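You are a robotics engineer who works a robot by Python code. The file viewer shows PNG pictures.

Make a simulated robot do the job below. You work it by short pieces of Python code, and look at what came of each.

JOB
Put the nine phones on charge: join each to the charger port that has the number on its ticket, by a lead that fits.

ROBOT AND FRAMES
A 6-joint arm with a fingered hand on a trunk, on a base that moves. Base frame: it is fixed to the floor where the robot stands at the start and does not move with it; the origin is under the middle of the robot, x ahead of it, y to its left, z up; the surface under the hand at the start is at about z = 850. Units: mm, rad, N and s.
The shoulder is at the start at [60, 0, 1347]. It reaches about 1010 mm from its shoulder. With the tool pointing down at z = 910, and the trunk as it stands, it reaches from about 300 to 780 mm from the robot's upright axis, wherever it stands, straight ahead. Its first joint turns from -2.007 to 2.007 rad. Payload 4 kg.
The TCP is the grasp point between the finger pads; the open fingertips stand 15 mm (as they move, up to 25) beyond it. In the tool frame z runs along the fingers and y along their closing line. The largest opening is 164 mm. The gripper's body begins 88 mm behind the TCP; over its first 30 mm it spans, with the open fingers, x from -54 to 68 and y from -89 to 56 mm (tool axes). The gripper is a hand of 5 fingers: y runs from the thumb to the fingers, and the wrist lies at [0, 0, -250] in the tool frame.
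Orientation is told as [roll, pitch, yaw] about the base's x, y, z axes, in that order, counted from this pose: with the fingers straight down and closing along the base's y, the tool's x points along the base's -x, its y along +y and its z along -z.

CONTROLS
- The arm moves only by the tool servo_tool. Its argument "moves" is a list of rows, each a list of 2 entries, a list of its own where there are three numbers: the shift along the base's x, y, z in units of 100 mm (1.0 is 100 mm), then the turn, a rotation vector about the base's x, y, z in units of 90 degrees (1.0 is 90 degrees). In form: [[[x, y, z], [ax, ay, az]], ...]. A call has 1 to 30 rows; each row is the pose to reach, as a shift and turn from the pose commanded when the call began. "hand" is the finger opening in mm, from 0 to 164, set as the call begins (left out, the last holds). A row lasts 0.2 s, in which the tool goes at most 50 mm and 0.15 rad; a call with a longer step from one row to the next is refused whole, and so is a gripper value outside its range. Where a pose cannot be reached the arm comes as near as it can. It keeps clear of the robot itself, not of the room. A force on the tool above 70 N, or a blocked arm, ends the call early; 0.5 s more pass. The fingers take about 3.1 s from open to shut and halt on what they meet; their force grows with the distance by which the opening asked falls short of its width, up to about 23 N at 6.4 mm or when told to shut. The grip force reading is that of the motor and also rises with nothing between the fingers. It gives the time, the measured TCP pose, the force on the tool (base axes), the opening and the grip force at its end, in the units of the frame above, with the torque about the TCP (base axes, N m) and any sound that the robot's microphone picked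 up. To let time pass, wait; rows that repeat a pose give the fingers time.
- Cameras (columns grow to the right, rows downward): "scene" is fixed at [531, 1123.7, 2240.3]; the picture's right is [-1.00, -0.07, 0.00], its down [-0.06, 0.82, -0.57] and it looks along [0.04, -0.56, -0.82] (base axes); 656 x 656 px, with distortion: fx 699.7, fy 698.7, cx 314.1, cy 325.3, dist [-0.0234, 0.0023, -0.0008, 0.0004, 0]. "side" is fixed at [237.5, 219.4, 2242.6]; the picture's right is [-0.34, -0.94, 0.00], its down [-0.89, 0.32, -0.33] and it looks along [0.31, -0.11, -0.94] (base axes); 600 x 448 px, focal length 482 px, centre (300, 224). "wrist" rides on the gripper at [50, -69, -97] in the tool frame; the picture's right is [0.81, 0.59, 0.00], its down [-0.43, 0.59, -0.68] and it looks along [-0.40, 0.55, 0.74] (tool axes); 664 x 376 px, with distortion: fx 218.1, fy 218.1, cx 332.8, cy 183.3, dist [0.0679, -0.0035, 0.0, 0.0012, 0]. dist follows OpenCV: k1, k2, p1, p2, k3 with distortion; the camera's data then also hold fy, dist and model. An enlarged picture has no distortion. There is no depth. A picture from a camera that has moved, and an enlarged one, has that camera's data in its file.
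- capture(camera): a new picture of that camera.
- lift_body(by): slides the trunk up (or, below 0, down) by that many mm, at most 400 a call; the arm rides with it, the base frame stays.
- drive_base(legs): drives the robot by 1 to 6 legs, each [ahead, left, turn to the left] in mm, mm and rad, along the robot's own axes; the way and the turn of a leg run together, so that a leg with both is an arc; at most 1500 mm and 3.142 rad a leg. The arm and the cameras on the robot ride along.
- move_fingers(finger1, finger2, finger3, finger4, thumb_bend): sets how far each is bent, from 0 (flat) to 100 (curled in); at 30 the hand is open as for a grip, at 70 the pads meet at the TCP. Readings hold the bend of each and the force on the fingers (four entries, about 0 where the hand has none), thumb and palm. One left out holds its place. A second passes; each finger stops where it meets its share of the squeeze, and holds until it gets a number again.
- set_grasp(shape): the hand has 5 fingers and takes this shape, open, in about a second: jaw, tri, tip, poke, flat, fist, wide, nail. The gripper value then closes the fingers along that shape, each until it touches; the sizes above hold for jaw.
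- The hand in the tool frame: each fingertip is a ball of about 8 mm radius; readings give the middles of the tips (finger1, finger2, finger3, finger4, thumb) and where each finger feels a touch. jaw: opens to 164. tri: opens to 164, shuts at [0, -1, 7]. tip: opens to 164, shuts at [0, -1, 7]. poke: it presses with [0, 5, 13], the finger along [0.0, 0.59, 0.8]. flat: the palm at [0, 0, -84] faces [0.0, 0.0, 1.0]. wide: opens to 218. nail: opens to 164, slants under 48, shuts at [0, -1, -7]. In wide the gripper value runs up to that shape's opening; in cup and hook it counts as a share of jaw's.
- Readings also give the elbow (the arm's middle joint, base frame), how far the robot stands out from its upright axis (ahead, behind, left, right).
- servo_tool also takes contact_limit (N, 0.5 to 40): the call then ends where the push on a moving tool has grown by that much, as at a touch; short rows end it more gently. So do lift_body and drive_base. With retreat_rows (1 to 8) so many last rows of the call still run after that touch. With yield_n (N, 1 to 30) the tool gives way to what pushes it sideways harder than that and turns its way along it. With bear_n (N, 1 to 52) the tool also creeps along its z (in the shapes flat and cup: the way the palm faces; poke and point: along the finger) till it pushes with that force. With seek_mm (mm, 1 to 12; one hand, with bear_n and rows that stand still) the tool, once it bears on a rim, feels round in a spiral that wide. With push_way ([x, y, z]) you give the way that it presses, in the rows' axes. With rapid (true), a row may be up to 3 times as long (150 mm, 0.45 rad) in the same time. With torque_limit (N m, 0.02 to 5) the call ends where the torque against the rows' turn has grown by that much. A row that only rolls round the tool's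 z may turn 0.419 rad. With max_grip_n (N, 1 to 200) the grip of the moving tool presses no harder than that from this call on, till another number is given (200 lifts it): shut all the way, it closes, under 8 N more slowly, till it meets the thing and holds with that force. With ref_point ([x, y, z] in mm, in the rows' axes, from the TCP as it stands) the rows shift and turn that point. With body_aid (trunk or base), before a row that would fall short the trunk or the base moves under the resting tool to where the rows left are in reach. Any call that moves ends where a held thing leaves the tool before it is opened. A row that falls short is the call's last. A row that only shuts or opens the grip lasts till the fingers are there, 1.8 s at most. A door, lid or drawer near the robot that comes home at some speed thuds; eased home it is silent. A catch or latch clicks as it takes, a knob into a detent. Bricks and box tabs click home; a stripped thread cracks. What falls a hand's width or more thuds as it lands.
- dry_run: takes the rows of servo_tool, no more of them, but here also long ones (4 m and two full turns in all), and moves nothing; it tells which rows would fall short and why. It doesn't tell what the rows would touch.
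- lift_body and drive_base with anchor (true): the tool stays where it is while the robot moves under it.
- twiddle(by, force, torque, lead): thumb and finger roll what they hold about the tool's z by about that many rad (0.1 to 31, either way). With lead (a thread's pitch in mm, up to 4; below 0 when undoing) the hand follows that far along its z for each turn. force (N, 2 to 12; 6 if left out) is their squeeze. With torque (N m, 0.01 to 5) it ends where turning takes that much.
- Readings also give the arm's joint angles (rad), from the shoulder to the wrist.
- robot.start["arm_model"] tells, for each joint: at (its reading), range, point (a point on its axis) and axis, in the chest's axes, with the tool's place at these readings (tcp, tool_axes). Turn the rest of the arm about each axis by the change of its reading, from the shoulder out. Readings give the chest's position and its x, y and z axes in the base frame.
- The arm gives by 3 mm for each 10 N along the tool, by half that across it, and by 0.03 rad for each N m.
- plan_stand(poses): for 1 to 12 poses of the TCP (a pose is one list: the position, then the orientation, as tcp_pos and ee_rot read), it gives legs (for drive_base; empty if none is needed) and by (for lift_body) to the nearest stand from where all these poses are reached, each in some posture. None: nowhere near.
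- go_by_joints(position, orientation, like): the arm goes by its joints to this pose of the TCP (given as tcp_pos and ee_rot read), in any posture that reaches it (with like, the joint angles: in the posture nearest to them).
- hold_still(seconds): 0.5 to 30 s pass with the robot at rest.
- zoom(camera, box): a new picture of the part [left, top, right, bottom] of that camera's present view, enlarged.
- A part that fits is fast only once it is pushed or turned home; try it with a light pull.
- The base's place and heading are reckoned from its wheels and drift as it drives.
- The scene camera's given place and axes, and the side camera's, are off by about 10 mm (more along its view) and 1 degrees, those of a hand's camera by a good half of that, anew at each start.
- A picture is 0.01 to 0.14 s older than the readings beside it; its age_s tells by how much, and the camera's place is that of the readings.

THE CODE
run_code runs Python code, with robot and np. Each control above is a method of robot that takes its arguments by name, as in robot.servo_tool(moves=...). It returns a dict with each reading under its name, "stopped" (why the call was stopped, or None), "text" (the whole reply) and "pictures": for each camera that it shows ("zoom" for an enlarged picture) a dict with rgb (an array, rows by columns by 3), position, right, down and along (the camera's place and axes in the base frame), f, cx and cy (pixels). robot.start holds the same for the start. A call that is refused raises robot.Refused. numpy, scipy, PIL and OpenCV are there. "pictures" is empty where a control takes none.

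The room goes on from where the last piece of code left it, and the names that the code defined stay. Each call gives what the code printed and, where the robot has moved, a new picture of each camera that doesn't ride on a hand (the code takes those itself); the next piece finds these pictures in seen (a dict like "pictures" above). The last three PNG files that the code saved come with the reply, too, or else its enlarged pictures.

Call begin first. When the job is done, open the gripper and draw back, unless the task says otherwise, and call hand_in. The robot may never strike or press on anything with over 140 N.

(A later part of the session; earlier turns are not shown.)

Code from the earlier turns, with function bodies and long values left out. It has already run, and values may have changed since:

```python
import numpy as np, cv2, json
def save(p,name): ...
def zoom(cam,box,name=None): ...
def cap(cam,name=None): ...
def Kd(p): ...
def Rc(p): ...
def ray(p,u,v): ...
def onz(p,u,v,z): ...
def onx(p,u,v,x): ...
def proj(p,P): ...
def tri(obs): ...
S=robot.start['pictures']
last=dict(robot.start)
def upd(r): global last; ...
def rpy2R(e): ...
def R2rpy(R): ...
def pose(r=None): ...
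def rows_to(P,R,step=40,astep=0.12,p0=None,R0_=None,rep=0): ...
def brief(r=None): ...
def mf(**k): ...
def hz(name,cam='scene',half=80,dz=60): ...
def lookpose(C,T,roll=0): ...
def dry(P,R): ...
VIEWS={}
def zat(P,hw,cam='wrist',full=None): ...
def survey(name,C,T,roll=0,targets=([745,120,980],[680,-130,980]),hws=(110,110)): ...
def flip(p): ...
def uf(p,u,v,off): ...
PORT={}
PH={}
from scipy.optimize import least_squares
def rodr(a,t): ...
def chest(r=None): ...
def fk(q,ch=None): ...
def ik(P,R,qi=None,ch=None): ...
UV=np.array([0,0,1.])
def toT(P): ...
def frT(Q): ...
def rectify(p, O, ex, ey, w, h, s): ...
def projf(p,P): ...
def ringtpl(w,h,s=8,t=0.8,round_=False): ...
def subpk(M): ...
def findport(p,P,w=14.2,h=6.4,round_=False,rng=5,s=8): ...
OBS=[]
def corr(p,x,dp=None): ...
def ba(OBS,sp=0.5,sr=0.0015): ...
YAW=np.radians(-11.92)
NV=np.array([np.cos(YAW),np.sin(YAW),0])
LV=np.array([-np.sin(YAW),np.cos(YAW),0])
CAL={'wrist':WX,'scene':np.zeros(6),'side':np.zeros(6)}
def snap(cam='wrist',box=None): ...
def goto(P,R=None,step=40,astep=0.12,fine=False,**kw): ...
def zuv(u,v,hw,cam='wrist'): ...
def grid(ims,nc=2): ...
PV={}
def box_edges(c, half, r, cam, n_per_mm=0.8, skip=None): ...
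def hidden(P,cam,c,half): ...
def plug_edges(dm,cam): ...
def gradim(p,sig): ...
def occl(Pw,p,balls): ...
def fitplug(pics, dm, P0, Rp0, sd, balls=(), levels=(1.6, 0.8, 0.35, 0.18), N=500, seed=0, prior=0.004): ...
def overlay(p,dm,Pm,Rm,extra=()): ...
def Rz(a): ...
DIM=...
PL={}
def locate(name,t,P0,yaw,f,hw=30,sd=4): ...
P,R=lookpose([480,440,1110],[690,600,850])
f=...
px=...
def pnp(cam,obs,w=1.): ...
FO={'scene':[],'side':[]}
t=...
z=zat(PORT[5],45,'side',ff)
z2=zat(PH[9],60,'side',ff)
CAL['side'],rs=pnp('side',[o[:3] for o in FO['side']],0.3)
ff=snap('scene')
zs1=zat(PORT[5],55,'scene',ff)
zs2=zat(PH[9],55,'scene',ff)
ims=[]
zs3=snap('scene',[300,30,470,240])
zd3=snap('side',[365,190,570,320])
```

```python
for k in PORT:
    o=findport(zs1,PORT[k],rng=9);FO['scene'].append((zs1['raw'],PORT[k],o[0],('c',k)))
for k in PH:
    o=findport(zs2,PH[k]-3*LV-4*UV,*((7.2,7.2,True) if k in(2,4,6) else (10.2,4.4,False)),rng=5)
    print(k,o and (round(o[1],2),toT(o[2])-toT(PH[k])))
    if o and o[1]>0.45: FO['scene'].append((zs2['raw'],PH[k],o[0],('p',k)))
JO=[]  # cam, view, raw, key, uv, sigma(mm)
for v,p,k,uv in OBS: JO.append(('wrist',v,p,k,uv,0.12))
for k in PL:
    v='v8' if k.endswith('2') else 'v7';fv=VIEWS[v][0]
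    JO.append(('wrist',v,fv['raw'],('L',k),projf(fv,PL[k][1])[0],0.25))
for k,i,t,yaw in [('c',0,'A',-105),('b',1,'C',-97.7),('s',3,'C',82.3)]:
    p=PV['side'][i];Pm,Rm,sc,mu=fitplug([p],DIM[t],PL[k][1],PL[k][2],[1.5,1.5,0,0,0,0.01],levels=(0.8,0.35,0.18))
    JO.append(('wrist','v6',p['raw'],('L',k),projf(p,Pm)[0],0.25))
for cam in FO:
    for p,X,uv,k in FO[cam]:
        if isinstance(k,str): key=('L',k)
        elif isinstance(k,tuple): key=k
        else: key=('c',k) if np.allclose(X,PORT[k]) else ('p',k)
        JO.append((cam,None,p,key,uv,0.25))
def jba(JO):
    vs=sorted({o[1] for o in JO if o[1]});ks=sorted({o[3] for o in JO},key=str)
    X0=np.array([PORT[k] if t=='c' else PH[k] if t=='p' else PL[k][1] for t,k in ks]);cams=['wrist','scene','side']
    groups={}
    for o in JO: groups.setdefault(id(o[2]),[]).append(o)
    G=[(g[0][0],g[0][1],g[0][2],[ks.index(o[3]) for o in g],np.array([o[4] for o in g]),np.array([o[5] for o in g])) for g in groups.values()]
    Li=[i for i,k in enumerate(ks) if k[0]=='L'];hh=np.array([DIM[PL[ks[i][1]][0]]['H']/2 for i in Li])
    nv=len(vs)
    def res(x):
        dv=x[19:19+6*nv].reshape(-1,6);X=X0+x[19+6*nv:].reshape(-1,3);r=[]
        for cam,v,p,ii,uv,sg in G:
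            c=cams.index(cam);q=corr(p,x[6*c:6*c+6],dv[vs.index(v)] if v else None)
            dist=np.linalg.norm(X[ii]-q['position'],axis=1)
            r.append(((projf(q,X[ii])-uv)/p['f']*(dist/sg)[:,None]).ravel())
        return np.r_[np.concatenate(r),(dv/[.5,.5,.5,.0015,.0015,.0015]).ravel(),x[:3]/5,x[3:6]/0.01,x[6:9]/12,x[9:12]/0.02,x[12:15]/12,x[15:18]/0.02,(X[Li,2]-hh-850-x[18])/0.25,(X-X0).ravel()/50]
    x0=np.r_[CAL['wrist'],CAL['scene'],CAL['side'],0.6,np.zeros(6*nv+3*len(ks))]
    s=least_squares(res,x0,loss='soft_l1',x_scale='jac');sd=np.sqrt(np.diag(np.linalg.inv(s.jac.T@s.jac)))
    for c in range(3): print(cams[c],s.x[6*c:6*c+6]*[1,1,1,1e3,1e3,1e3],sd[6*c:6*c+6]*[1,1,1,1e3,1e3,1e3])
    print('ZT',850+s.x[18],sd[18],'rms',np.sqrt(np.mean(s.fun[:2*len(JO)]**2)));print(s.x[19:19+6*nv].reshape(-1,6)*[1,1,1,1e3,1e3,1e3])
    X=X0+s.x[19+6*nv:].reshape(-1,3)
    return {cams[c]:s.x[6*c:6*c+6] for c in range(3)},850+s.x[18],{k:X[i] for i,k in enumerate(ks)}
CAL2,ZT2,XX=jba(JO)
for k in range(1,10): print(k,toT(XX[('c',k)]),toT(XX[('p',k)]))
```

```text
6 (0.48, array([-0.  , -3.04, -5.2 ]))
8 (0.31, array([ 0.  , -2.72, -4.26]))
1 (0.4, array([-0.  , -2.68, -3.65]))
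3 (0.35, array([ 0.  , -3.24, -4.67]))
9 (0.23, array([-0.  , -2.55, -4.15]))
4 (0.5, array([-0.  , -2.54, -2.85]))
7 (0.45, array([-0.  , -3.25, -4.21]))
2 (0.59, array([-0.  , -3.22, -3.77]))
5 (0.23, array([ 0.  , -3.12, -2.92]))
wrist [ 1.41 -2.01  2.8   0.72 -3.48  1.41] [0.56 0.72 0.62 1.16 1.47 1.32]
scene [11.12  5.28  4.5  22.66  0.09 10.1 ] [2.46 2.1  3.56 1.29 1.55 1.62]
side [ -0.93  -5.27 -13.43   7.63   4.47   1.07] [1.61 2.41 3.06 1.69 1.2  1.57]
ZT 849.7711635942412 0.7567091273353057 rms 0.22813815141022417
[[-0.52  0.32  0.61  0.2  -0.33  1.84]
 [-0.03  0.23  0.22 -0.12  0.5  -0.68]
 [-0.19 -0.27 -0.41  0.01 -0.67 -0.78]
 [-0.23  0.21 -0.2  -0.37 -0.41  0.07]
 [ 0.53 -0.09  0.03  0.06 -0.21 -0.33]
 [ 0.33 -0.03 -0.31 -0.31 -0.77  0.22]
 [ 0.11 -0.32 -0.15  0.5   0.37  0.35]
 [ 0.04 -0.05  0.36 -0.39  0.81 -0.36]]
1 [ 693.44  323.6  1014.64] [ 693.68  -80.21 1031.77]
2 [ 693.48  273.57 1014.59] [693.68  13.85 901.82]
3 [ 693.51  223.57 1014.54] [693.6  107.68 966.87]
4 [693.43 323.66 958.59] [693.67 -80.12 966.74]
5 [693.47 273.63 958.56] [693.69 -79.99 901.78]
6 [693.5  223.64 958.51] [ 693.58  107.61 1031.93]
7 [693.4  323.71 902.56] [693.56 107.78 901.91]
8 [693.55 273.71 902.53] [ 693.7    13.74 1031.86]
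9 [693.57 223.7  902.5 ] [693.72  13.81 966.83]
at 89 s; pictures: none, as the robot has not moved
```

```python
CAL=CAL2;ZT=850.0
for k in PORT: PORT[k]=XX[('c',k)];PH[k]=XX[('p',k)]
for k in PL: PL[k]=(PL[k][0],XX[('L',k)],PL[k][2])
def rc(p): 
    q=corr(p['raw'],CAL[p['cam']]);q['raw']=p['raw'];return q
A_,B_=rc(zs3),rc(zd3)
for n,a,b in [('TL',(176,329),(82,95)),('TR',(413,33),(574,135)),('BR',(526,331),(453,363)),('baseL',(125,550),(37,145))]:
    X,e=tri([(A_,*a),(B_,*b)]);print(n,X,toT(X),e)
print('BL',toT(onz(B_,31,325,852)),'strut',toT(onz(A_,182,493,853)))
zc,zr_=rc(z),rc(z2);A1,A2=rc(zs1),rc(zs2)
print('chg',toT(tri([(A1,231,322),(zc,78,160)])[0]),toT(tri([(A2,835-656,470),(zc,489,108)])[0]))
print('rack L top',toT(tri([(A2,868-656,405),(zc,572,100)])[0]),'bot',toT(onz(A1,439,288,850)),toT(onz(zr_,1104-600,271,850)))
print('rack R top',toT(onz(zr_,1182-600,125,1065)))
fs=snap('scene')
print('table edge',[toT(onz(fs,u,v,850)) for u,v in [(324,655),(400,380),(465,125),(168,318),(2,650)]])
print('box',[toT(onz(fs,u,v,895)) for u,v in [(236,520),(295,538),(216,582),(275,600)]])
goto([520,330,1120],rpy2R([0,0,0]))
r=mf(finger1=30,finger2=30,finger3=30,finger4=30,thumb_bend=30)
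for i in range(2): r=mf(finger4=100)
for i in range(2): r=mf(finger2=100)
print(r['bend'],r['fingertips'])
r=mf(thumb_bend=62,finger3=62);r=mf(thumb_bend=62,finger3=62);print(r['bend'],r['fingertips'])
ims=[snap()]
r=mf(finger1=50);r=mf(finger1=50);ims.append(snap())
r=mf(finger1=100);r=mf(finger1=100);ims.append(snap());print(r['bend'],r['fingertips'])
r=mf(thumb_bend=66,finger3=66);ims.append(snap());print(r['bend'],r['fingertips'])
save(grid(ims),'a.png');hz('b.png')
```

```text
TL [ 562.65 -140.3  1113.28] [ 579.49  -21.07 1113.28] [0.5, 0.5]
TR [ 386.91 -521.9  1112.45] [ 486.36 -430.74 1112.45] [0.4, 0.4]
BR [ 250.18 -456.19  855.95] [ 339.01 -394.68  855.95] [0.4, 0.4]
baseL [ 599.63 -155.28  854.1 ] [618.77 -28.08 854.1 ] [0.3, 0.3]
BL [432.83  12.66 852.  ] strut [ 589.82 -107.61  853.  ]
chg [ 696.3   355.87 1060.99] [ 696.69  189.02 1060.29]
rack L top [ 694.64  155.48 1062.64] bot [693.78 159.61 850.  ] [ 691.41 -132.5   850.  ]
rack R top [ 692.45 -131.22 1065.  ]
table edge [array([ 305.67, 1018.8 ,  850.  ]), array([299.1 , 423.17, 850.  ]), array([ 302.81, -460.84,  850.  ]), array([864.95, 417.47, 850.  ]), array([ 869.8 , 1180.58,  850.  ])]
box [array([534.7 , 842.07, 895.  ]), array([414.83, 842.67, 895.  ]), array([530.39, 962.46, 895.  ]), array([415.99, 961.47, 895.  ])]
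[30.0, 78.0, 30.0, 100.0, 30.0] [[85.9, -27.9, 6.9], [-0.3, -1.4, -7.9], [-52.9, 72.1, 6.9], [20.0, 7.2, -46.6], [-0.3, -93.3, 6.6]]
[30.0, 89.0, 62.0, 100.0, 63.0] [[85.9, -27.9, 6.9], [-9.3, -13.6, -26.0], [-15.3, 20.2, 6.6], [20.4, 5.1, -51.0], [0.2, -22.1, 5.7]]
[79.0, 90.0, 62.0, 100.0, 63.0] [[-1.0, -1.1, -11.6], [-10.8, -11.7, -28.1], [-15.3, 20.2, 6.6], [20.8, 6.7, -53.1], [-0.2, -21.4, 5.7]]
[80.0, 90.0, 66.0, 100.0, 68.0] [[-3.2, -0.6, -12.2], [-10.3, -12.3, -28.1], [-9.9, 12.9, 6.0], [20.8, 6.7, -53.1], [0.1, -14.3, 3.7]]
at 106 s; pictures: scene, side, a.png, b.png
```

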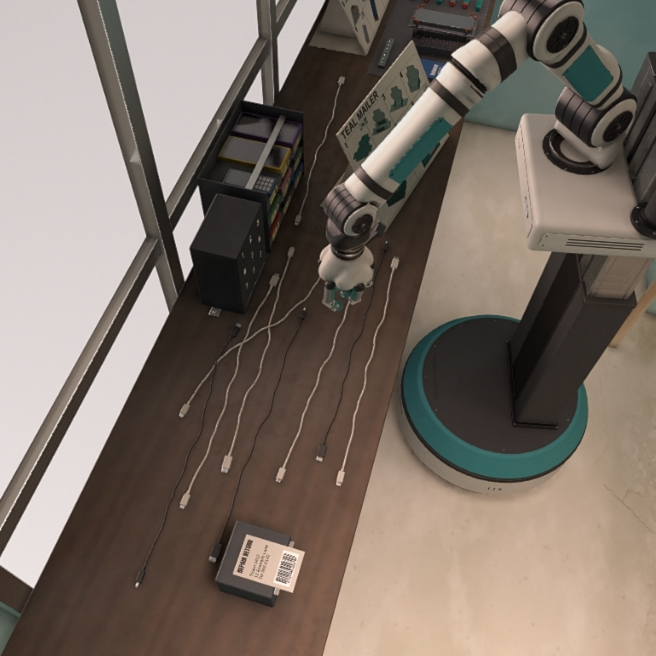

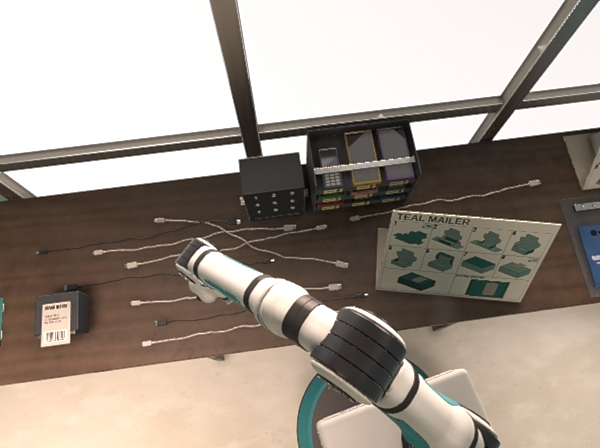

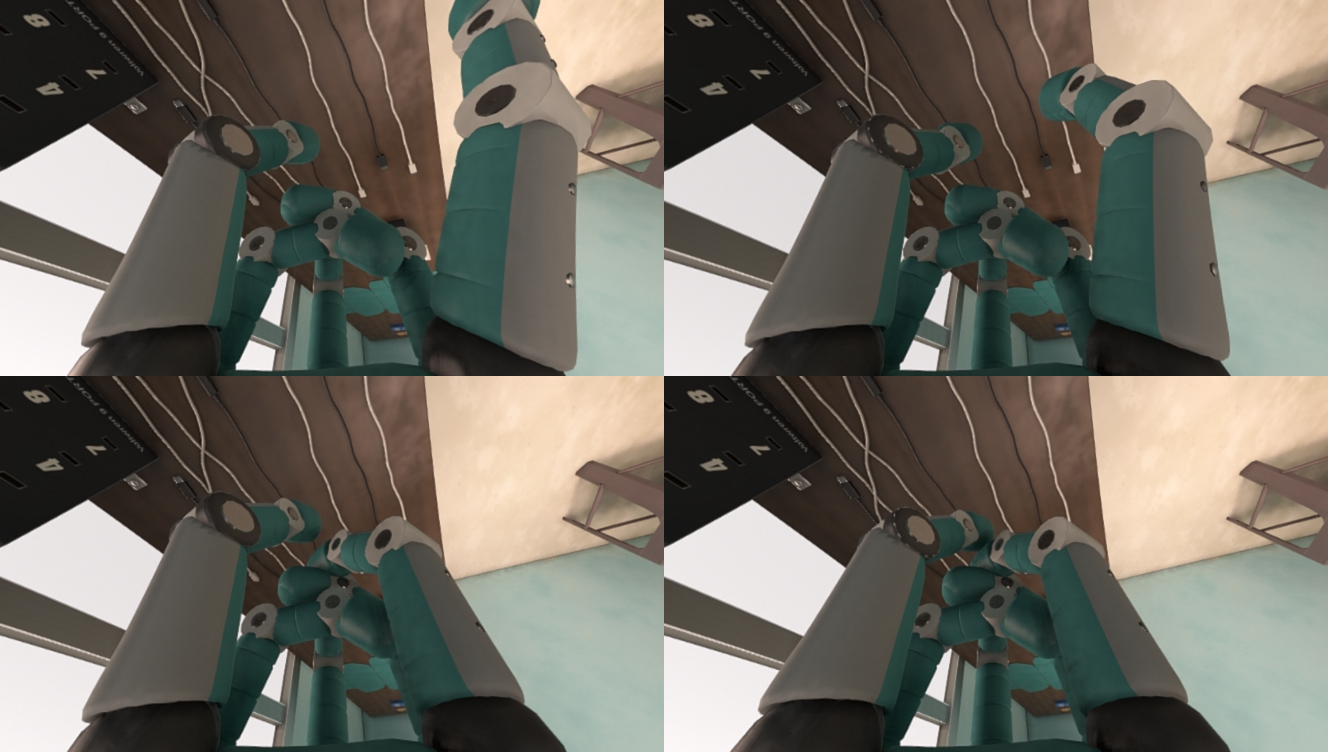

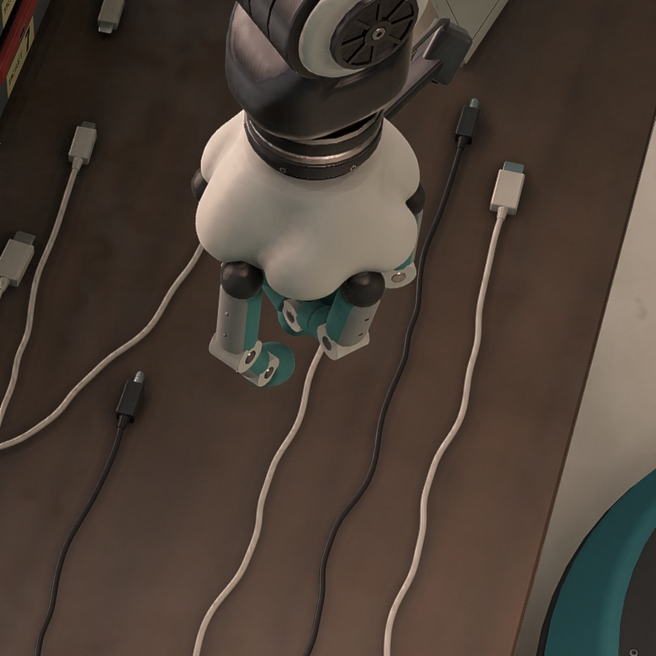

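```python
FN=['finger1','finger2','finger3','finger4','thumb_bend']
def mfi(d,n=1):
    for i in range(n): r=mf(**{FN[k]:v for k,v in d.items()})
    return r
def fst(r=None):
    r=r or last;print(r['bend'],r['fingertips'],r['finger forces'],r['finger_force'],r['grip_width'])
r=mfi({4:74,2:74},2);print(r['text'])
r=mfi({4:90,2:90},2);fst()
r=mfi({4:30,2:30});r=mfi({0:30});r=mfi({1:30});r=mfi({3:30},2);fst()
# pair f1,f4 ; thumb in front
mfi({1:100},2);mfi({2:100},2);mfi({4:100},2);fst()
mfi({0:66,3:66},2);fst();ims=[snap()];hz('b.png')
mfi({0:80,3:80},2);fst();ims.append(snap())
save(grid(ims),'a.png')
```

```text
time: 108.2
tcp_pos: [517.7, 328.9, 1119.8]
ee_rot: [0.004, 0.001, 0.004]
wrist_force: [-0.2, 0.1, -0.1]
mean force: [-0.1, 0.22, -0.17]
ft_torque: [0.0, 0.02, -0.02]
grip_width: 1.0
finger_force: 0.0
shape: fingers
bend: [80.0, 90.0, 71.0, 100.0, 70.0]
finger forces: [0.0, 0.1, 0.0, 0.0, 0.1, 0.0]
fingertips: [[-3.3, -0.2, -12.3], [-11.7, -11.9, -28.2], [-4.4, 6.3, 5.1], [20.8, 6.7, -53.1], [0.6, -5.3, 3.8]]
joint angles: [-0.62, 0.609, 0.0, 1.696, 0.005, 0.833, -0.96]
elbow: [250.4, 135.1, 1613.1]
trunk travel left (down, up): [-875.0, 115.0]
robot x, y, heading: [-0.9, -1.9, -0.004]
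stands out: [579.0, 308.0, 387.0, 308.0]
chest position: [1.3, 3.5, 1347.1]
chest axes: [[1.0, 0.0, -0.0014], [0.0, 1.0, -0.0021], [0.0014, 0.0021, 1.0]]
[81.0, 90.0, 70.0, 100.0, 80.0] [[-3.1, 1.5, -12.4], [-10.6, -11.1, -28.7], [-3.4, 8.4, 4.6], [20.8, 6.7, -53.1], [0.7, -0.7, 4.3]] [0.1, 0.0, 0.1, 0.0, 0.0, 0.1] 0.0 2.0
[30.0, 30.0, 30.0, 51.0, 31.0] [[85.3, -27.8, 7.2], [52.7, 71.7, 6.9], [-53.3, 73.4, 7.4], [-43.3, -13.6, 10.3], [0.0, -91.0, 5.8]] [0.1, 0.0, 0.0, 0.1, 0.1, 0.0] 0.2 91.4
[30.0, 100.0, 91.0, 30.0, 82.0] [[85.3, -27.8, 7.2], [-13.4, -17.6, -54.4], [11.0, -11.9, -30.4], [-85.3, -27.7, 7.5], [0.3, 11.2, -10.1]] [0.0, 0.0, 0.0, 0.0, 0.0, 0.0] 0.1 79.8
[66.0, 100.0, 92.0, 66.0, 84.0] [[14.8, -4.9, 6.5], [-14.7, -17.9, -56.4], [10.9, -10.9, -33.2], [-14.6, -4.7, 7.2], [0.3, 12.1, -10.6]] [0.1, 0.0, 0.1, 0.1, 0.0, 0.0] 0.0 13.8
[73.0, 100.0, 92.0, 73.0, 87.0] [[5.4, 1.3, 1.2], [-14.7, -17.9, -56.4], [11.7, -11.6, -34.5], [-4.9, 0.9, 0.8], [-0.2, 13.2, -10.8]] [0.0, 0.1, 0.1, 0.1, 0.1, 0.0] 0.1 2.5
at 130 s; pictures: scene, side, b.png, a.png
```

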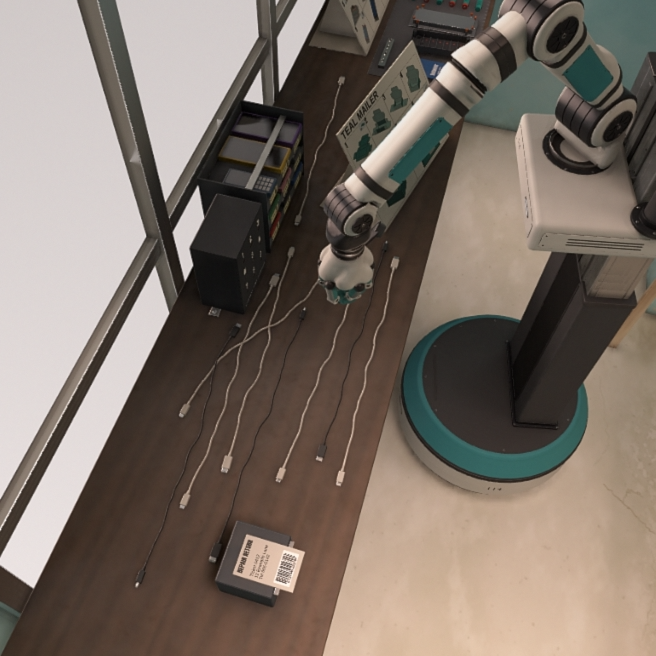

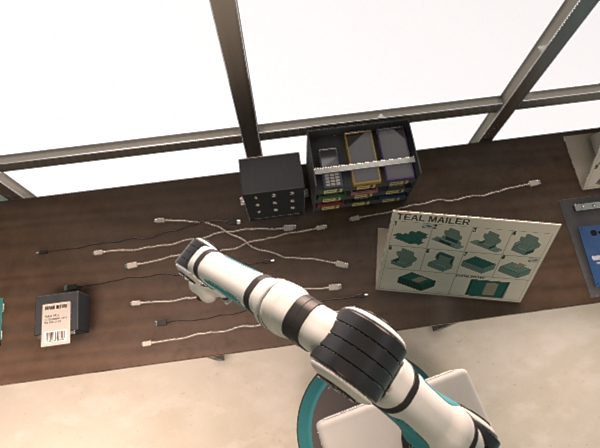

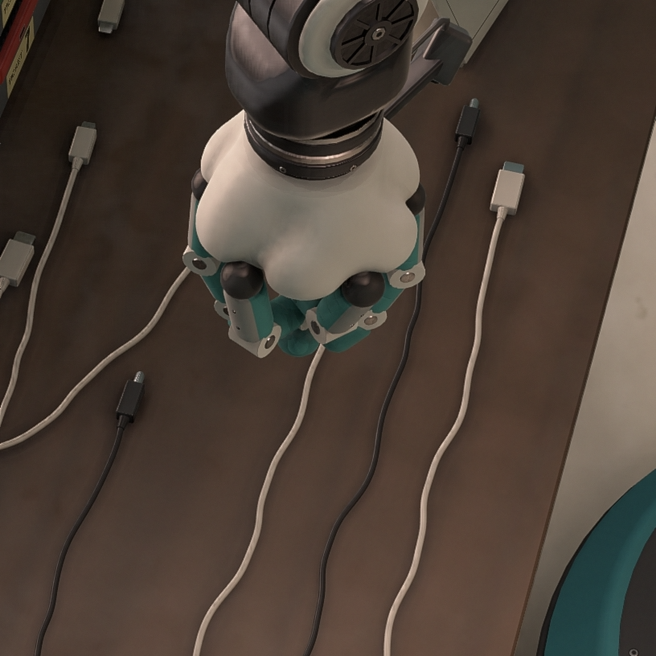

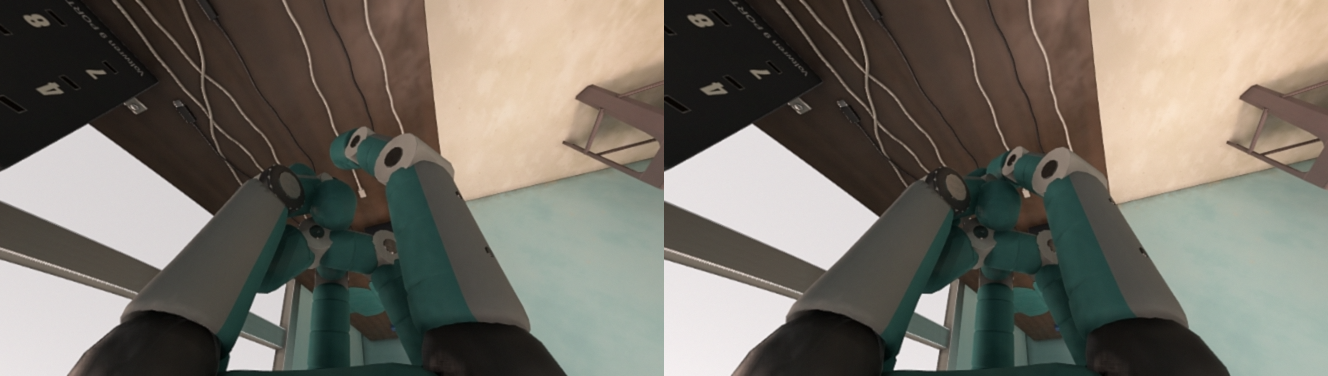

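```python
f=snap();tp,tR=pose()
AZ=np.radians([-18,54,126,198,-90])
def infinger(i,u,v,off):
    o,r=ray(f,u,v);o=tR.T@(o-tp);r=tR.T@r
    a=np.array([np.cos(AZ[i]),np.sin(AZ[i]),0]);n=np.cross([0,0,1],a);s=np.sign(o@n)
    X=o+r*(s*off-o@n)/(r@n);return np.array([X@a,X[2]])
for nm,i,pp,dd in [('30',0,(496,99),(481,19)),('50',0,(464,115),(412,82)),('62T',4,(232,140),(293,138)),('66',0,(394,158),(355,143)),('79',0,(383,164),(336,170)),('84T',4,(289,187),(320,180))]:
    print(nm,infinger(i,*pp,8.5),infinger(i,*dd,8))
def toolR(Rp,phi,th):
    a=np.array([np.cos(phi),np.sin(phi),0]);ez=np.array([0,0,1.]);b=np.cross(ez,a)
    Wd=np.array([np.cos(th)*Rp[:,0]+np.sin(th)*Rp[:,2],-Rp[:,1],np.sin(th)*Rp[:,0]-np.cos(th)*Rp[:,2]]).T
    return Wd@np.array([a,b,ez])
def ikall(P,R,ch=None):
    out=[]
    az=-np.arctan2(P[1],P[0]-60)
    for q5,q6 in((0,0.7),(1.5,0.7),(-1.5,0.7),(2.6,-0.7),(-2.6,-0.7),(0,-0.5),(1.5,-0.7),(-1.5,-0.7)):
        for q7 in(-2.2,0,2.2):
            q,e=ik(P,R,[az,0.7,0,1.7,q5,q6,q7],ch)
            if e<0.5 and not any(np.abs(q-o).max()<0.05 for o in out): out.append(q)
    return out
for nm,phi in(('Tfront',AZ[4]),('f1front',AZ[0]),('f2front',AZ[1])):
    for tn,P_,Rp in [('e',PL['e'][1],PL['e'][2]),('port8',PORT[8]-25*NV,Rz(YAW)),('port2',PORT[2]-25*NV,Rz(YAW)),('ph7',PH[7]-20*NV,Rz(YAW)),('ph8',PH[8]-20*NV,Rz(YAW)),('g2',PL['g2'][1],PL['g2'][2])]:
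        print(nm,tn,[q.round(2).tolist() for q in ikall(P_,toolR(Rp,phi,np.radians(42)))])
```

```text
30 [ 73.76 -46.75] [ 85.78 -14.17]
50 [ 67.94 -44.1 ] [63.48 -8.95]
62T [ 56.86 -40.89] [ 37.08 -12.42]
66 [ 47.42 -38.54] [31.3  -8.74]
79 [ 43.   -36.99] [ 16.74 -13.8 ]
84T [ 34.13 -40.66] [ 17.65 -21.82]
Tfront e [[-0.41, 1.26, 0.0, 1.6, -0.72, 0.93, -0.28], [-0.41, 1.26, 0.0, 1.6, 2.42, -0.93, 2.87]]
Tfront port8 [[-0.32, 1.15, 0.0, 1.64, -2.28, 0.46, -0.4], [-0.32, 1.15, 0.0, 1.64, 0.86, -0.46, 2.74]]
Tfront port2 [[-0.32, 0.87, 0.0, 1.8, -2.06, 0.39, -0.64], [-0.32, 0.87, 0.0, 1.8, 1.08, -0.39, 2.5]]
Tfront ph7 [[0.0, 1.1, 0.0, 1.82, -2.86, 0.52, -0.09]]
Tfront ph8 []
Tfront g2 [[-0.8, 1.4, 0.0, 1.21, -1.3, -0.4, -2.33], [-0.8, 1.4, 0.0, 1.21, 1.84, 0.4, 0.81]]
f1front e [[-0.41, 1.26, 0.0, 1.6, -0.72, 0.93, -1.53], [-0.41, 1.26, 0.0, 1.6, 2.42, -0.93, 1.61]]
f1front port8 [[-0.32, 1.15, 0.0, 1.64, -2.28, 0.46, -1.65], [-0.32, 1.15, 0.0, 1.64, 0.86, -0.46, 1.49]]
f1front port2 [[-0.32, 0.87, 0.0, 1.8, -2.06, 0.39, -1.89], [-0.32, 0.87, 0.0, 1.8, 1.08, -0.39, 1.25]]
f1front ph7 [[0.0, 1.1, 0.0, 1.82, -2.86, 0.52, -1.35], [0.0, 1.1, 0.0, 1.82, 0.28, -0.52, 1.8]]
f1front ph8 [[0.21, 0.74, 0.0, 2.03, -0.01, -0.37, 1.89]]
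f1front g2 [[-0.8, 1.4, 0.0, 1.21, 1.84, 0.4, -0.44], [-0.8, 1.4, 0.0, 1.21, -1.3, -0.4, 2.7]]
f2front e [[-0.41, 1.26, 0.0, 1.6, -0.72, 0.93, -2.79], [-0.41, 1.26, 0.0, 1.6, 2.42, -0.93, 0.35]]
f2front port8 [[-0.32, 1.15, 0.0, 1.64, -2.28, 0.46, -2.91], [-0.32, 1.15, 0.0, 1.64, 0.86, -0.46, 0.23]]
f2front port2 [[-0.32, 0.87, 0.0, 1.8, 1.08, -0.39, -0.01]]
f2front ph7 [[0.0, 1.1, 0.0, 1.82, 0.28, -0.52, 0.54], [0.0, 1.1, 0.0, 1.82, -2.86, 0.52, -2.6]]
f2front ph8 [[0.21, 0.74, 0.0, 2.03, -0.01, -0.37, 0.63]]
f2front g2 [[-0.8, 1.4, 0.0, 1.21, 1.84, 0.4, -1.7], [-0.8, 1.4, 0.0, 1.21, -1.3, -0.4, 1.44]]
at 130 s; pictures: none, as the robot has not moved
```

```python
def openall():
    b=last['bend']
    for i in np.argsort(b):
        if b[i]>35: mfi({int(i):30})
    mfi({i:30 for i in range(5)})
mfi({0:30,3:30});mfi({4:30});mfi({2:30});mfi({1:30},2);fst()
mfi({3:100},3);mfi({0:100},3);mfi({1:100},3);fst()
mfi({4:64,2:64},2);fst()
PHI=np.radians(18);TH=np.radians(45)
R=toolR(Rz(YAW),PHI,TH);P=np.array([580,300,1120.])
print([q.round(2).tolist() for q in ikall(P,R)])
q=[x for x in ikall(P,R) if x[5]<0][0]
r=upd(robot.go_by_joints(position=P.tolist(),orientation=R2rpy(R).tolist(),like=q.tolist()));print(r['text'])
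cap('wrist','a.png');hz('b.png',half=70);hz('c.png','side',half=60)
```

```text
[30.0, 51.0, 30.0, 30.0, 30.0] [[84.8, -28.2, 7.2], [25.7, 35.7, 10.1], [-53.4, 72.9, 7.1], [-85.1, -27.4, 6.9], [-0.6, -91.6, 6.4]] [0.0, 0.0, 0.0, 0.1, 0.1, 0.0] 0.1 91.1
[90.0, 80.0, 30.0, 100.0, 31.0] [[-16.0, 4.1, -28.1], [-4.6, -2.2, -10.7], [-53.4, 72.9, 7.1], [21.2, 6.9, -52.7], [0.0, -94.6, 5.2]] [0.0, 0.0, 0.0, 0.0, 0.1, 0.0] 0.2 89.3
[90.0, 80.0, 64.0, 100.0, 64.0] [[-15.6, 3.5, -27.2], [-4.1, -3.8, -10.7], [-12.1, 16.9, 7.4], [21.2, 6.9, -52.7], [-0.1, -16.9, 4.4]] [0.0, 0.0, 0.1, 0.0, 0.0, 0.0] 0.0 26.3
[[-0.77, 0.6, 0.0, 1.97, -1.49, 0.63, -2.75], [-0.77, 0.6, 0.0, 1.97, 1.65, -0.63, 0.4]]
time: 153.2
tcp_pos: [580.0, 299.9, 1119.2]
ee_rot: [0.294, 0.738, -2.924]
wrist_force: [0.1, -0.1, 0.7]
ft_torque: [-0.03, -0.01, -0.02]
grip_width: 26.3
finger_force: 0.0
shape: fingers
bend: [90.0, 80.0, 64.0, 100.0, 64.0]
finger forces: [0.0, 0.1, 0.0, 0.0, 0.0, 0.1]
fingertips: [[-15.6, 3.5, -27.2], [-4.1, -3.8, -10.7], [-12.1, 16.9, 7.4], [21.2, 6.9, -52.7], [-0.1, -16.9, 4.4]]
joint angles: [-0.766, 0.593, 0.0, 1.981, 1.648, -0.625, 0.401]
elbow: [225.4, 158.2, 1621.8]
trunk travel left (down, up): [-875.0, 115.0]
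robot x, y, heading: [-0.9, -1.9, -0.004]
stands out: [596.0, 308.0, 420.0, 308.0]
chest position: [2.4, 1.6, 1347.6]
chest axes: [[1.0, 0.0, -0.001], [0.0, 1.0, -0.0022], [0.001, 0.0022, 1.0]]
at 153 s; pictures: scene, side, a.png, b.png, c.png
```

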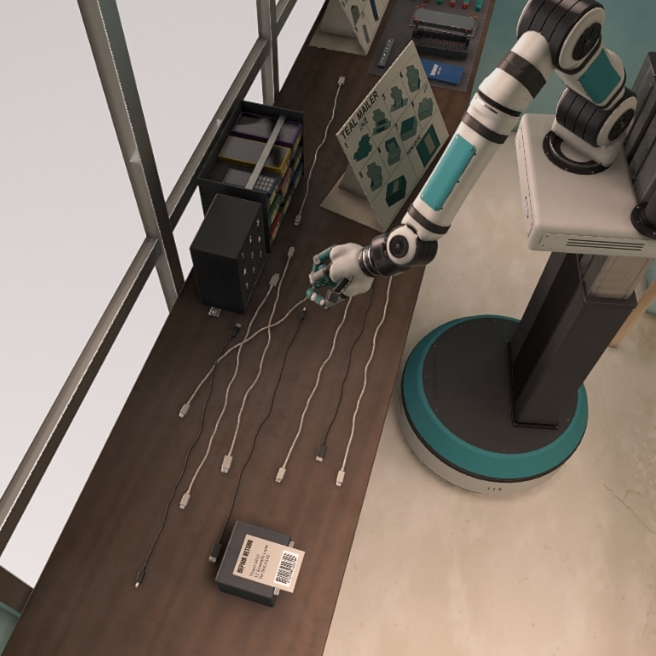

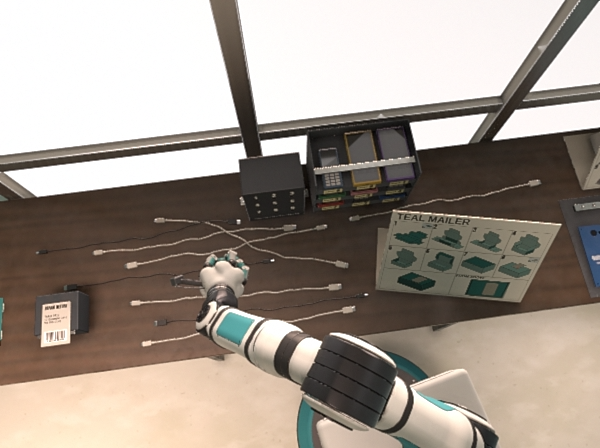

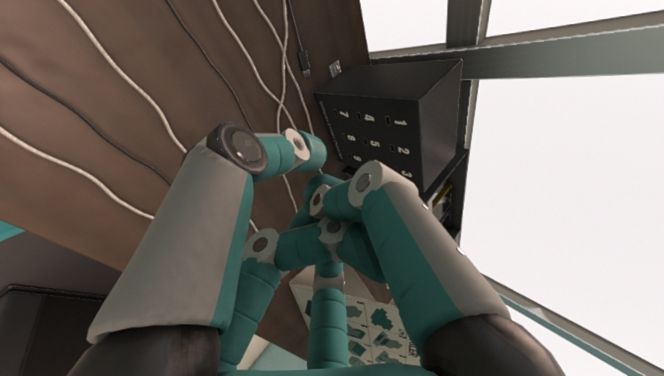

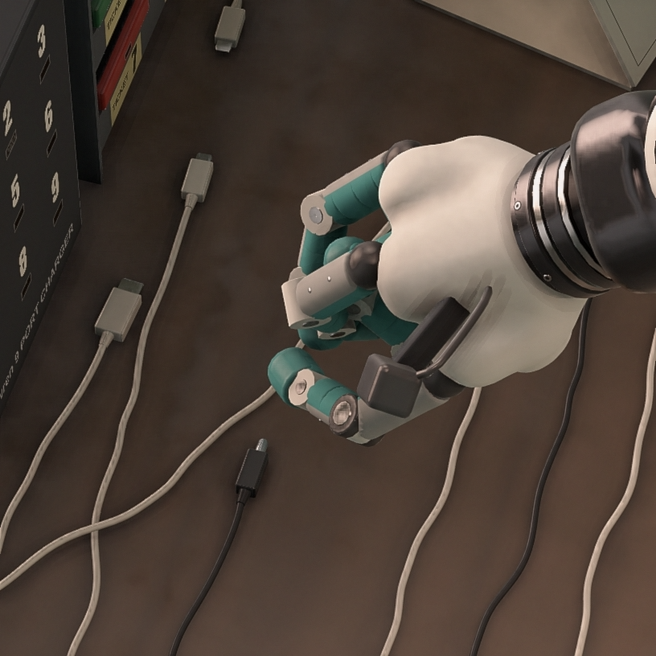

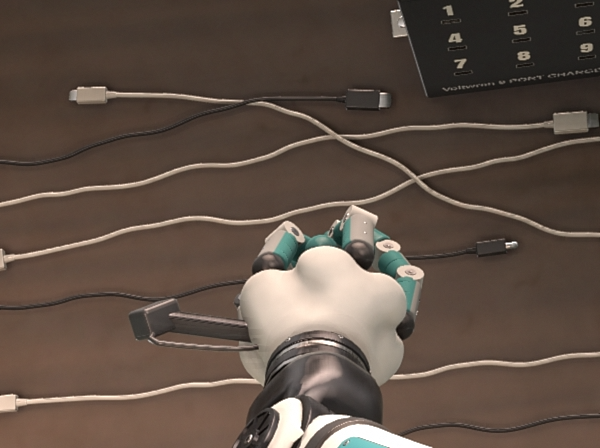

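```python
mfi({4:58,2:58});mfi({4:62,2:63});fst()
def tips(r=None):
    r=r or last;p,R=pose(r);return np.array(r['fingertips'])@R.T+p
AV=np.array([np.cos(PHI),np.sin(PHI),0])
def pinchpt(t): return -AV*0.325*(DIM[t]['W']/2+8)+[0,0,6.3]
def pickpose(t,Pm,Rm,h,xoff=-2,th=None):
    R=toolR(Rm,PHI,th or TH);C=Pm+Rm[:,0]*xoff;C[2]=ZT+8+h
    return C-R@pinchpt(t),R
def gq(P,R,qi=None,**kw):
    # servo along the straight line after a dry run
    t=dry(P,R)
    if 'every row' not in t: print(t);return None
    return goto(P,R,**kw)
t,Pm,Rm=PL['d']
P,R=pickpose(t,Pm,Rm,130);gq(P,R);print(last['joint angles'])
P,R=pickpose(t,Pm,Rm,25);gq(P,R,step=20);upd(robot.hold_still(seconds=0.5));print(brief(),last['joint angles'])
f=snap();z=zat(Pm,70,full=f)
P2,R2,sc,mu=fitplug([z],DIM[t],Pm,Rm,[2,2,0,0,0,0.05]);print(P2-Pm,mu,sc)
print((tips()-Pm)@Rm)
save(grid([f,overlay(z,DIM[t],P2,R2,tips()[[2,4]])]),'a.png')
zs=zat(Pm,40,'scene');zx=zat([790,300,854],50,'side');save(grid([zs,zx]),'b.png')
```

```text
[90.0, 80.0, 63.0, 100.0, 63.0] [[-15.6, 3.5, -27.2], [-4.1, -3.8, -10.7], [-12.5, 18.2, 6.3], [21.2, 6.9, -52.7], [0.6, -20.9, 5.4]] [0.0, 0.1, 0.2, 0.0, 0.0, 0.1] 0.0 29.2
[-0.246, 1.058, 0.0, 1.492, 2.609, -1.272, 0.843]
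{'stopped': None, 'time': 161.0, 'tcp_pos': [532.6, -5.7, 891.8], 'ee_rot': [0.294, 0.734, 1.427], 'wrist_force': [0.1, 0.1, 0.5], 'grip_width': 29.2, 'finger_force': 0.2, 'finger forces': [0.0, 0.0, 0.0, 0.0, 0.1, 0.0]} [-0.246, 1.297, 0.0, 1.333, 2.595, -1.19, 0.892]
[ 0.41 -0.05  0.  ] [-0.18  0.37  0.    0.    0.   -0.01] 0.21398634072971842
[[-30.7   -7.7   47.7 ]
 [-12.92   2.8   42.11]
 [ -1.81 -20.69  29.13]
 [-23.02   0.33  91.2 ]
 [ -2.16  20.54  30.13]]
at 161 s; pictures: scene, side, a.png, b.png
```

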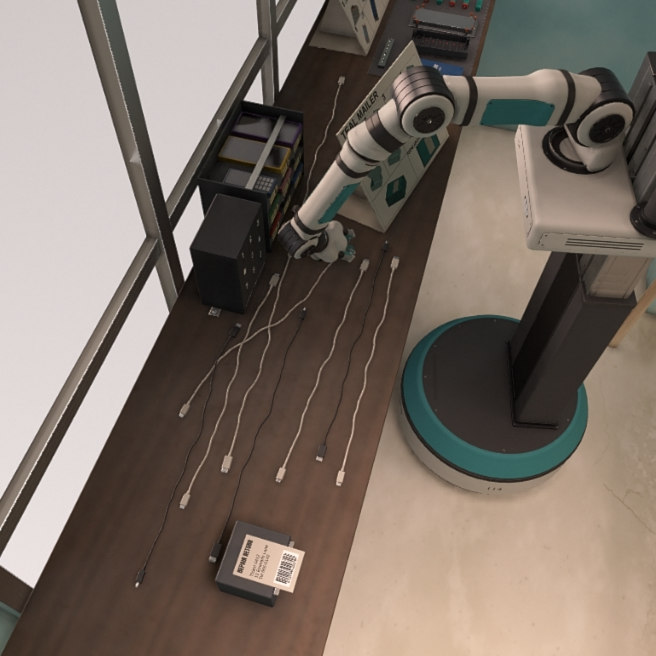

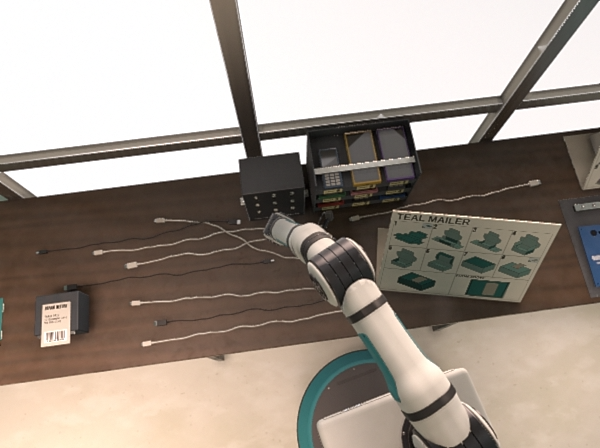

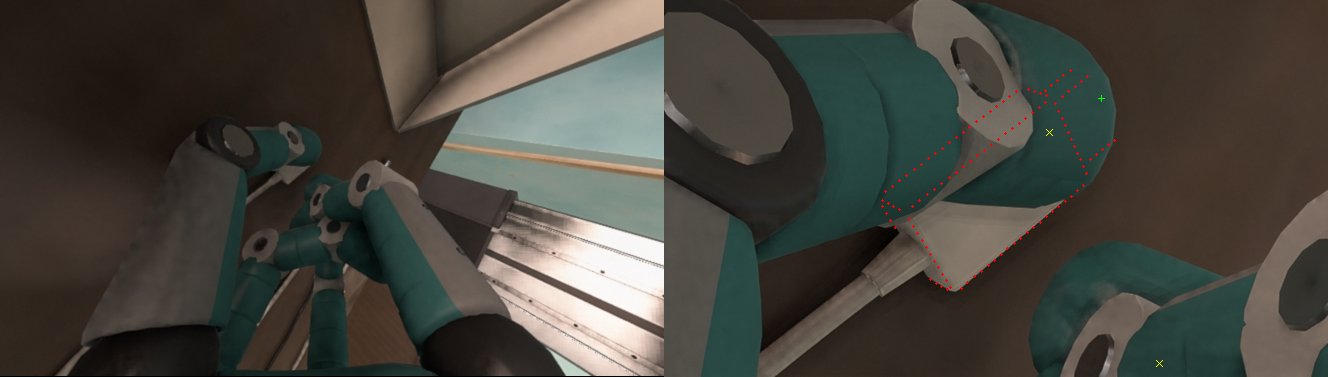

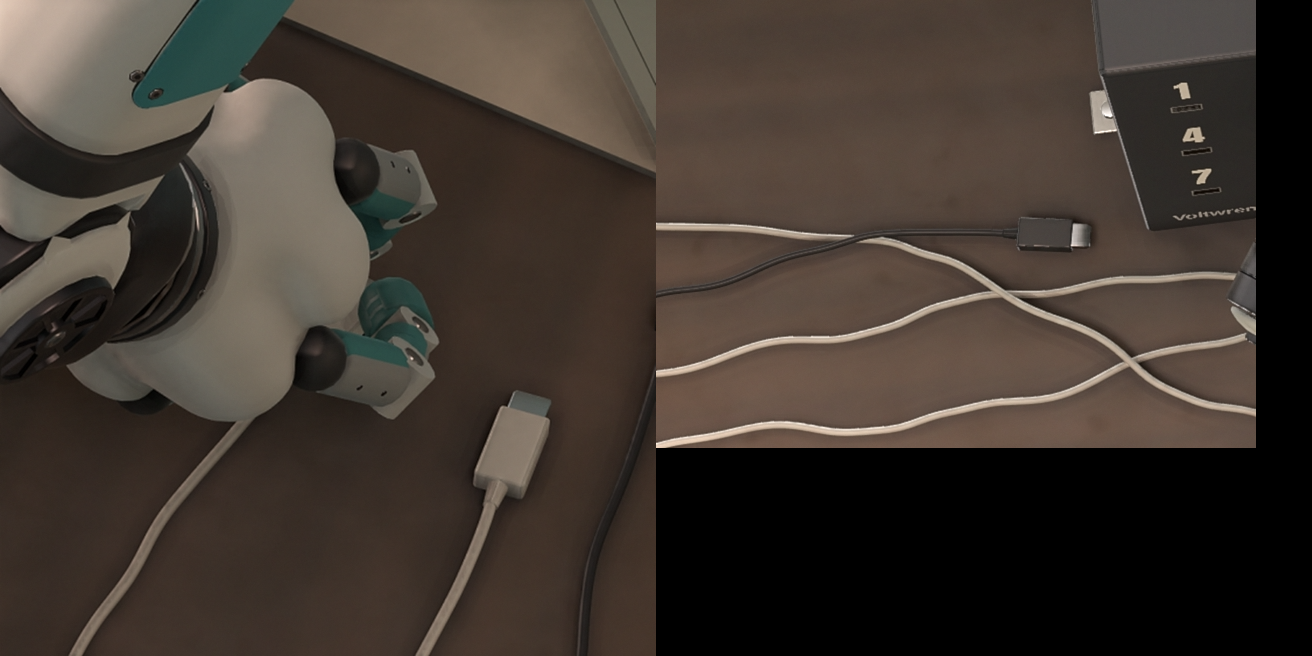

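```python
def shift(d,w=(0,0,0),n=1,rep=0,**kw):
    d=np.array(d,float);w=np.array(w,float)
    rows=[[(d*k/n/100).tolist(),(w*k/n/(np.pi/2)).tolist()] for k in range(1,n+1)]
    return upd(robot.servo_tool(moves=rows+[rows[-1]]*rep,**kw))
def hs(s=0.5): return upd(robot.hold_still(seconds=s))
r=shift([0,0,-19],n=4,contact_limit=3);print(brief());print((tips()-Pm)@Rm)
r=shift([0,0,-10],n=10,contact_limit=3);r2=hs();print(r['stopped'],r2['text']);print((tips()-Pm)@Rm)
cap('wrist','a.png')
```

```text
{'stopped': None, 'time': 162.2, 'tcp_pos': [530.8, -4.2, 872.7], 'ee_rot': [0.295, 0.737, 1.426], 'wrist_force': [-0.7, -0.6, -0.5], 'grip_width': 29.2, 'finger_force': 0.1, 'finger forces': [0.0, 0.1, 0.0, 0.0, 0.0, 0.0]}
[[-31.03  -9.98  28.51]
 [-13.21   0.49  22.97]
 [ -2.11 -23.01  10.02]
 [-23.47  -1.99  72.04]
 [ -2.39  18.22  11.05]]
stopped in row 9: the force on the tool changed by as much as was asked; the commanded pose now lies on the row's line, as far along as the tool got time: 164.9
tcp_pos: [531.3, -4.4, 868.8]
ee_rot: [0.299, 0.737, 1.43]
wrist_force: [-0.2, -1.3, 6.3]
mean force: [-1.27, -1.06, 6.71]
ft_torque: [-0.01, 0.13, 0.05]
grip_width: 20.7
finger_force: 2.8
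shape: fingers
bend: [90.0, 80.0, 63.0, 100.0, 63.0]
finger forces: [0.1, 0.0, 6.0, 0.0, 0.0, 0.0]
fingertips: [[-15.6, 3.5, -27.2], [-4.1, -3.8, -10.7], [-12.5, 18.2, 6.3], [21.2, 6.9, -52.7], [0.3, -15.3, -2.8]]
touch: [-, -, [-16.0, 15.0, 15.8], -, -]
joint angles: [-0.248, 1.361, 0.0, 1.276, 2.595, -1.19, 0.894]
elbow: [399.6, 86.4, 1381.3]
trunk travel left (down, up): [-875.0, 115.0]
robot x, y, heading: [-0.9, -1.9, -0.004]
stands out: [693.0, 308.0, 308.0, 308.0]
chest position: [2.2, 1.6, 1346.4]
chest axes: [[1.0, 0.0, -0.0016], [0.0, 1.0, -0.0013], [0.0016, 0.0013, 1.0]]
[[-31.13  -9.47  24.59]
 [-13.32   1.02  19.05]
 [ -2.17 -22.51   6.18]
 [-23.64  -1.35  68.11]
 [ -7.29  13.31  13.91]]
at 165 s; pictures: scene, side, a.png
```

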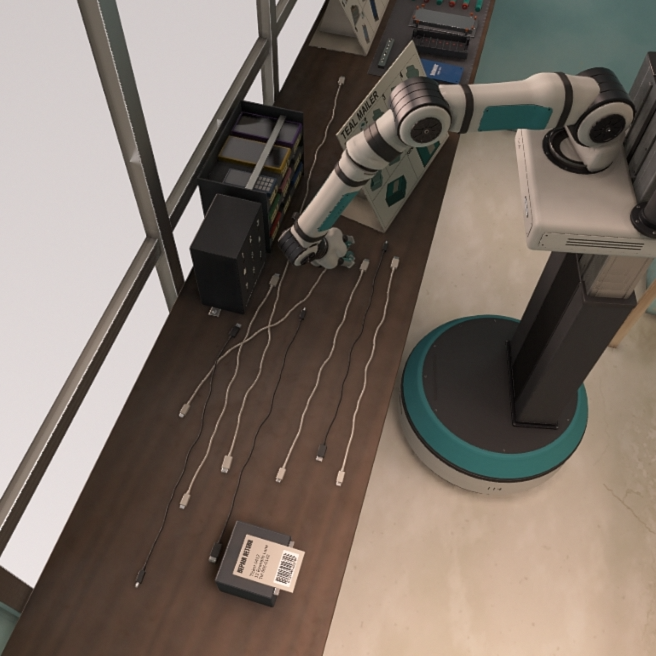

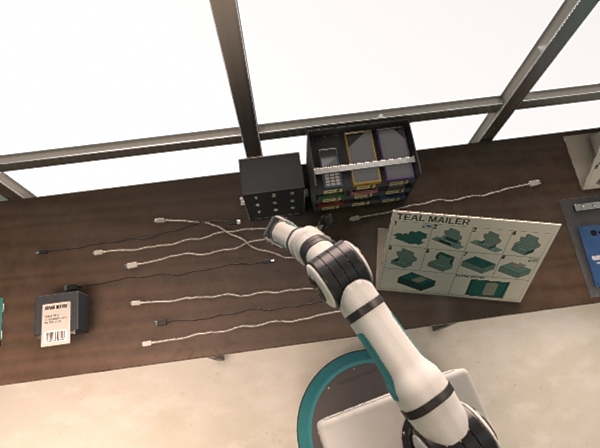

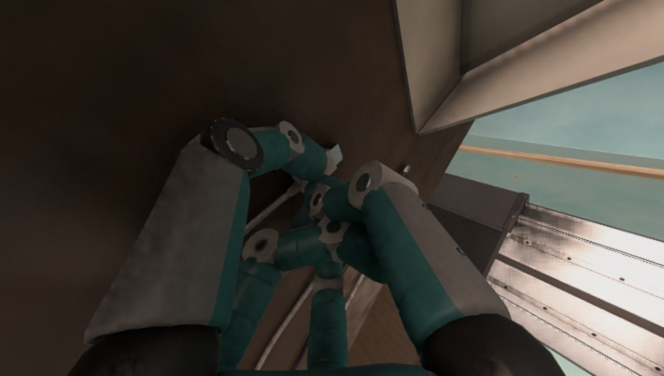

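```python
ims=[zuv(320,160,70)]
r=shift([0,0,12],n=2);hs();fst();print((tips()-Pm)@Rm);ims.append(zuv(320,160,70))
mfi({4:62});fst();ims.append(zuv(320,160,70))
mfi({4:55});fst();mfi({4:62});fst();ims.append(zuv(320,160,70))
save(grid(ims),'a.png')
```

```text
[90.0, 80.0, 63.0, 100.0, 63.0] [[-15.6, 3.5, -27.2], [-4.9, -3.6, -11.4], [-12.8, 17.0, 7.2], [21.2, 6.9, -52.7], [0.3, -15.4, -0.5]] [0.1, 0.1, 0.0, 0.0, 0.1, 0.0] 0.1 21.7
[[-28.91  -9.01  33.67]
 [-12.1    1.04  28.1 ]
 [  0.15 -20.97  14.03]
 [-21.26  -1.01  77.18]
 [ -3.48  13.88  21.31]]
[90.0, 80.0, 63.0, 100.0, 63.0] [[-15.6, 3.5, -27.2], [-4.9, -3.6, -11.4], [-12.8, 17.0, 7.2], [21.2, 6.9, -52.7], [0.7, -17.1, -2.4]] [0.0, 0.0, 0.0, 0.0, 0.0, 0.0] 0.1 20.9
[90.0, 80.0, 63.0, 100.0, 57.0] [[-15.6, 3.5, -27.2], [-4.9, -3.6, -11.4], [-12.8, 17.0, 7.2], [21.2, 6.9, -52.7], [-0.1, -28.0, -3.6]] [0.0, 0.0, 0.0, 0.0, 0.0, 0.0] 0.2 27.8
[90.0, 80.0, 63.0, 100.0, 63.0] [[-15.6, 3.5, -27.2], [-4.9, -3.6, -11.4], [-12.8, 17.0, 7.2], [21.2, 6.9, -52.7], [0.3, -17.9, 0.5]] [0.1, 0.0, 0.1, 0.0, 0.0, 0.0] 0.0 24.1
at 170 s; pictures: scene, side, a.png
```

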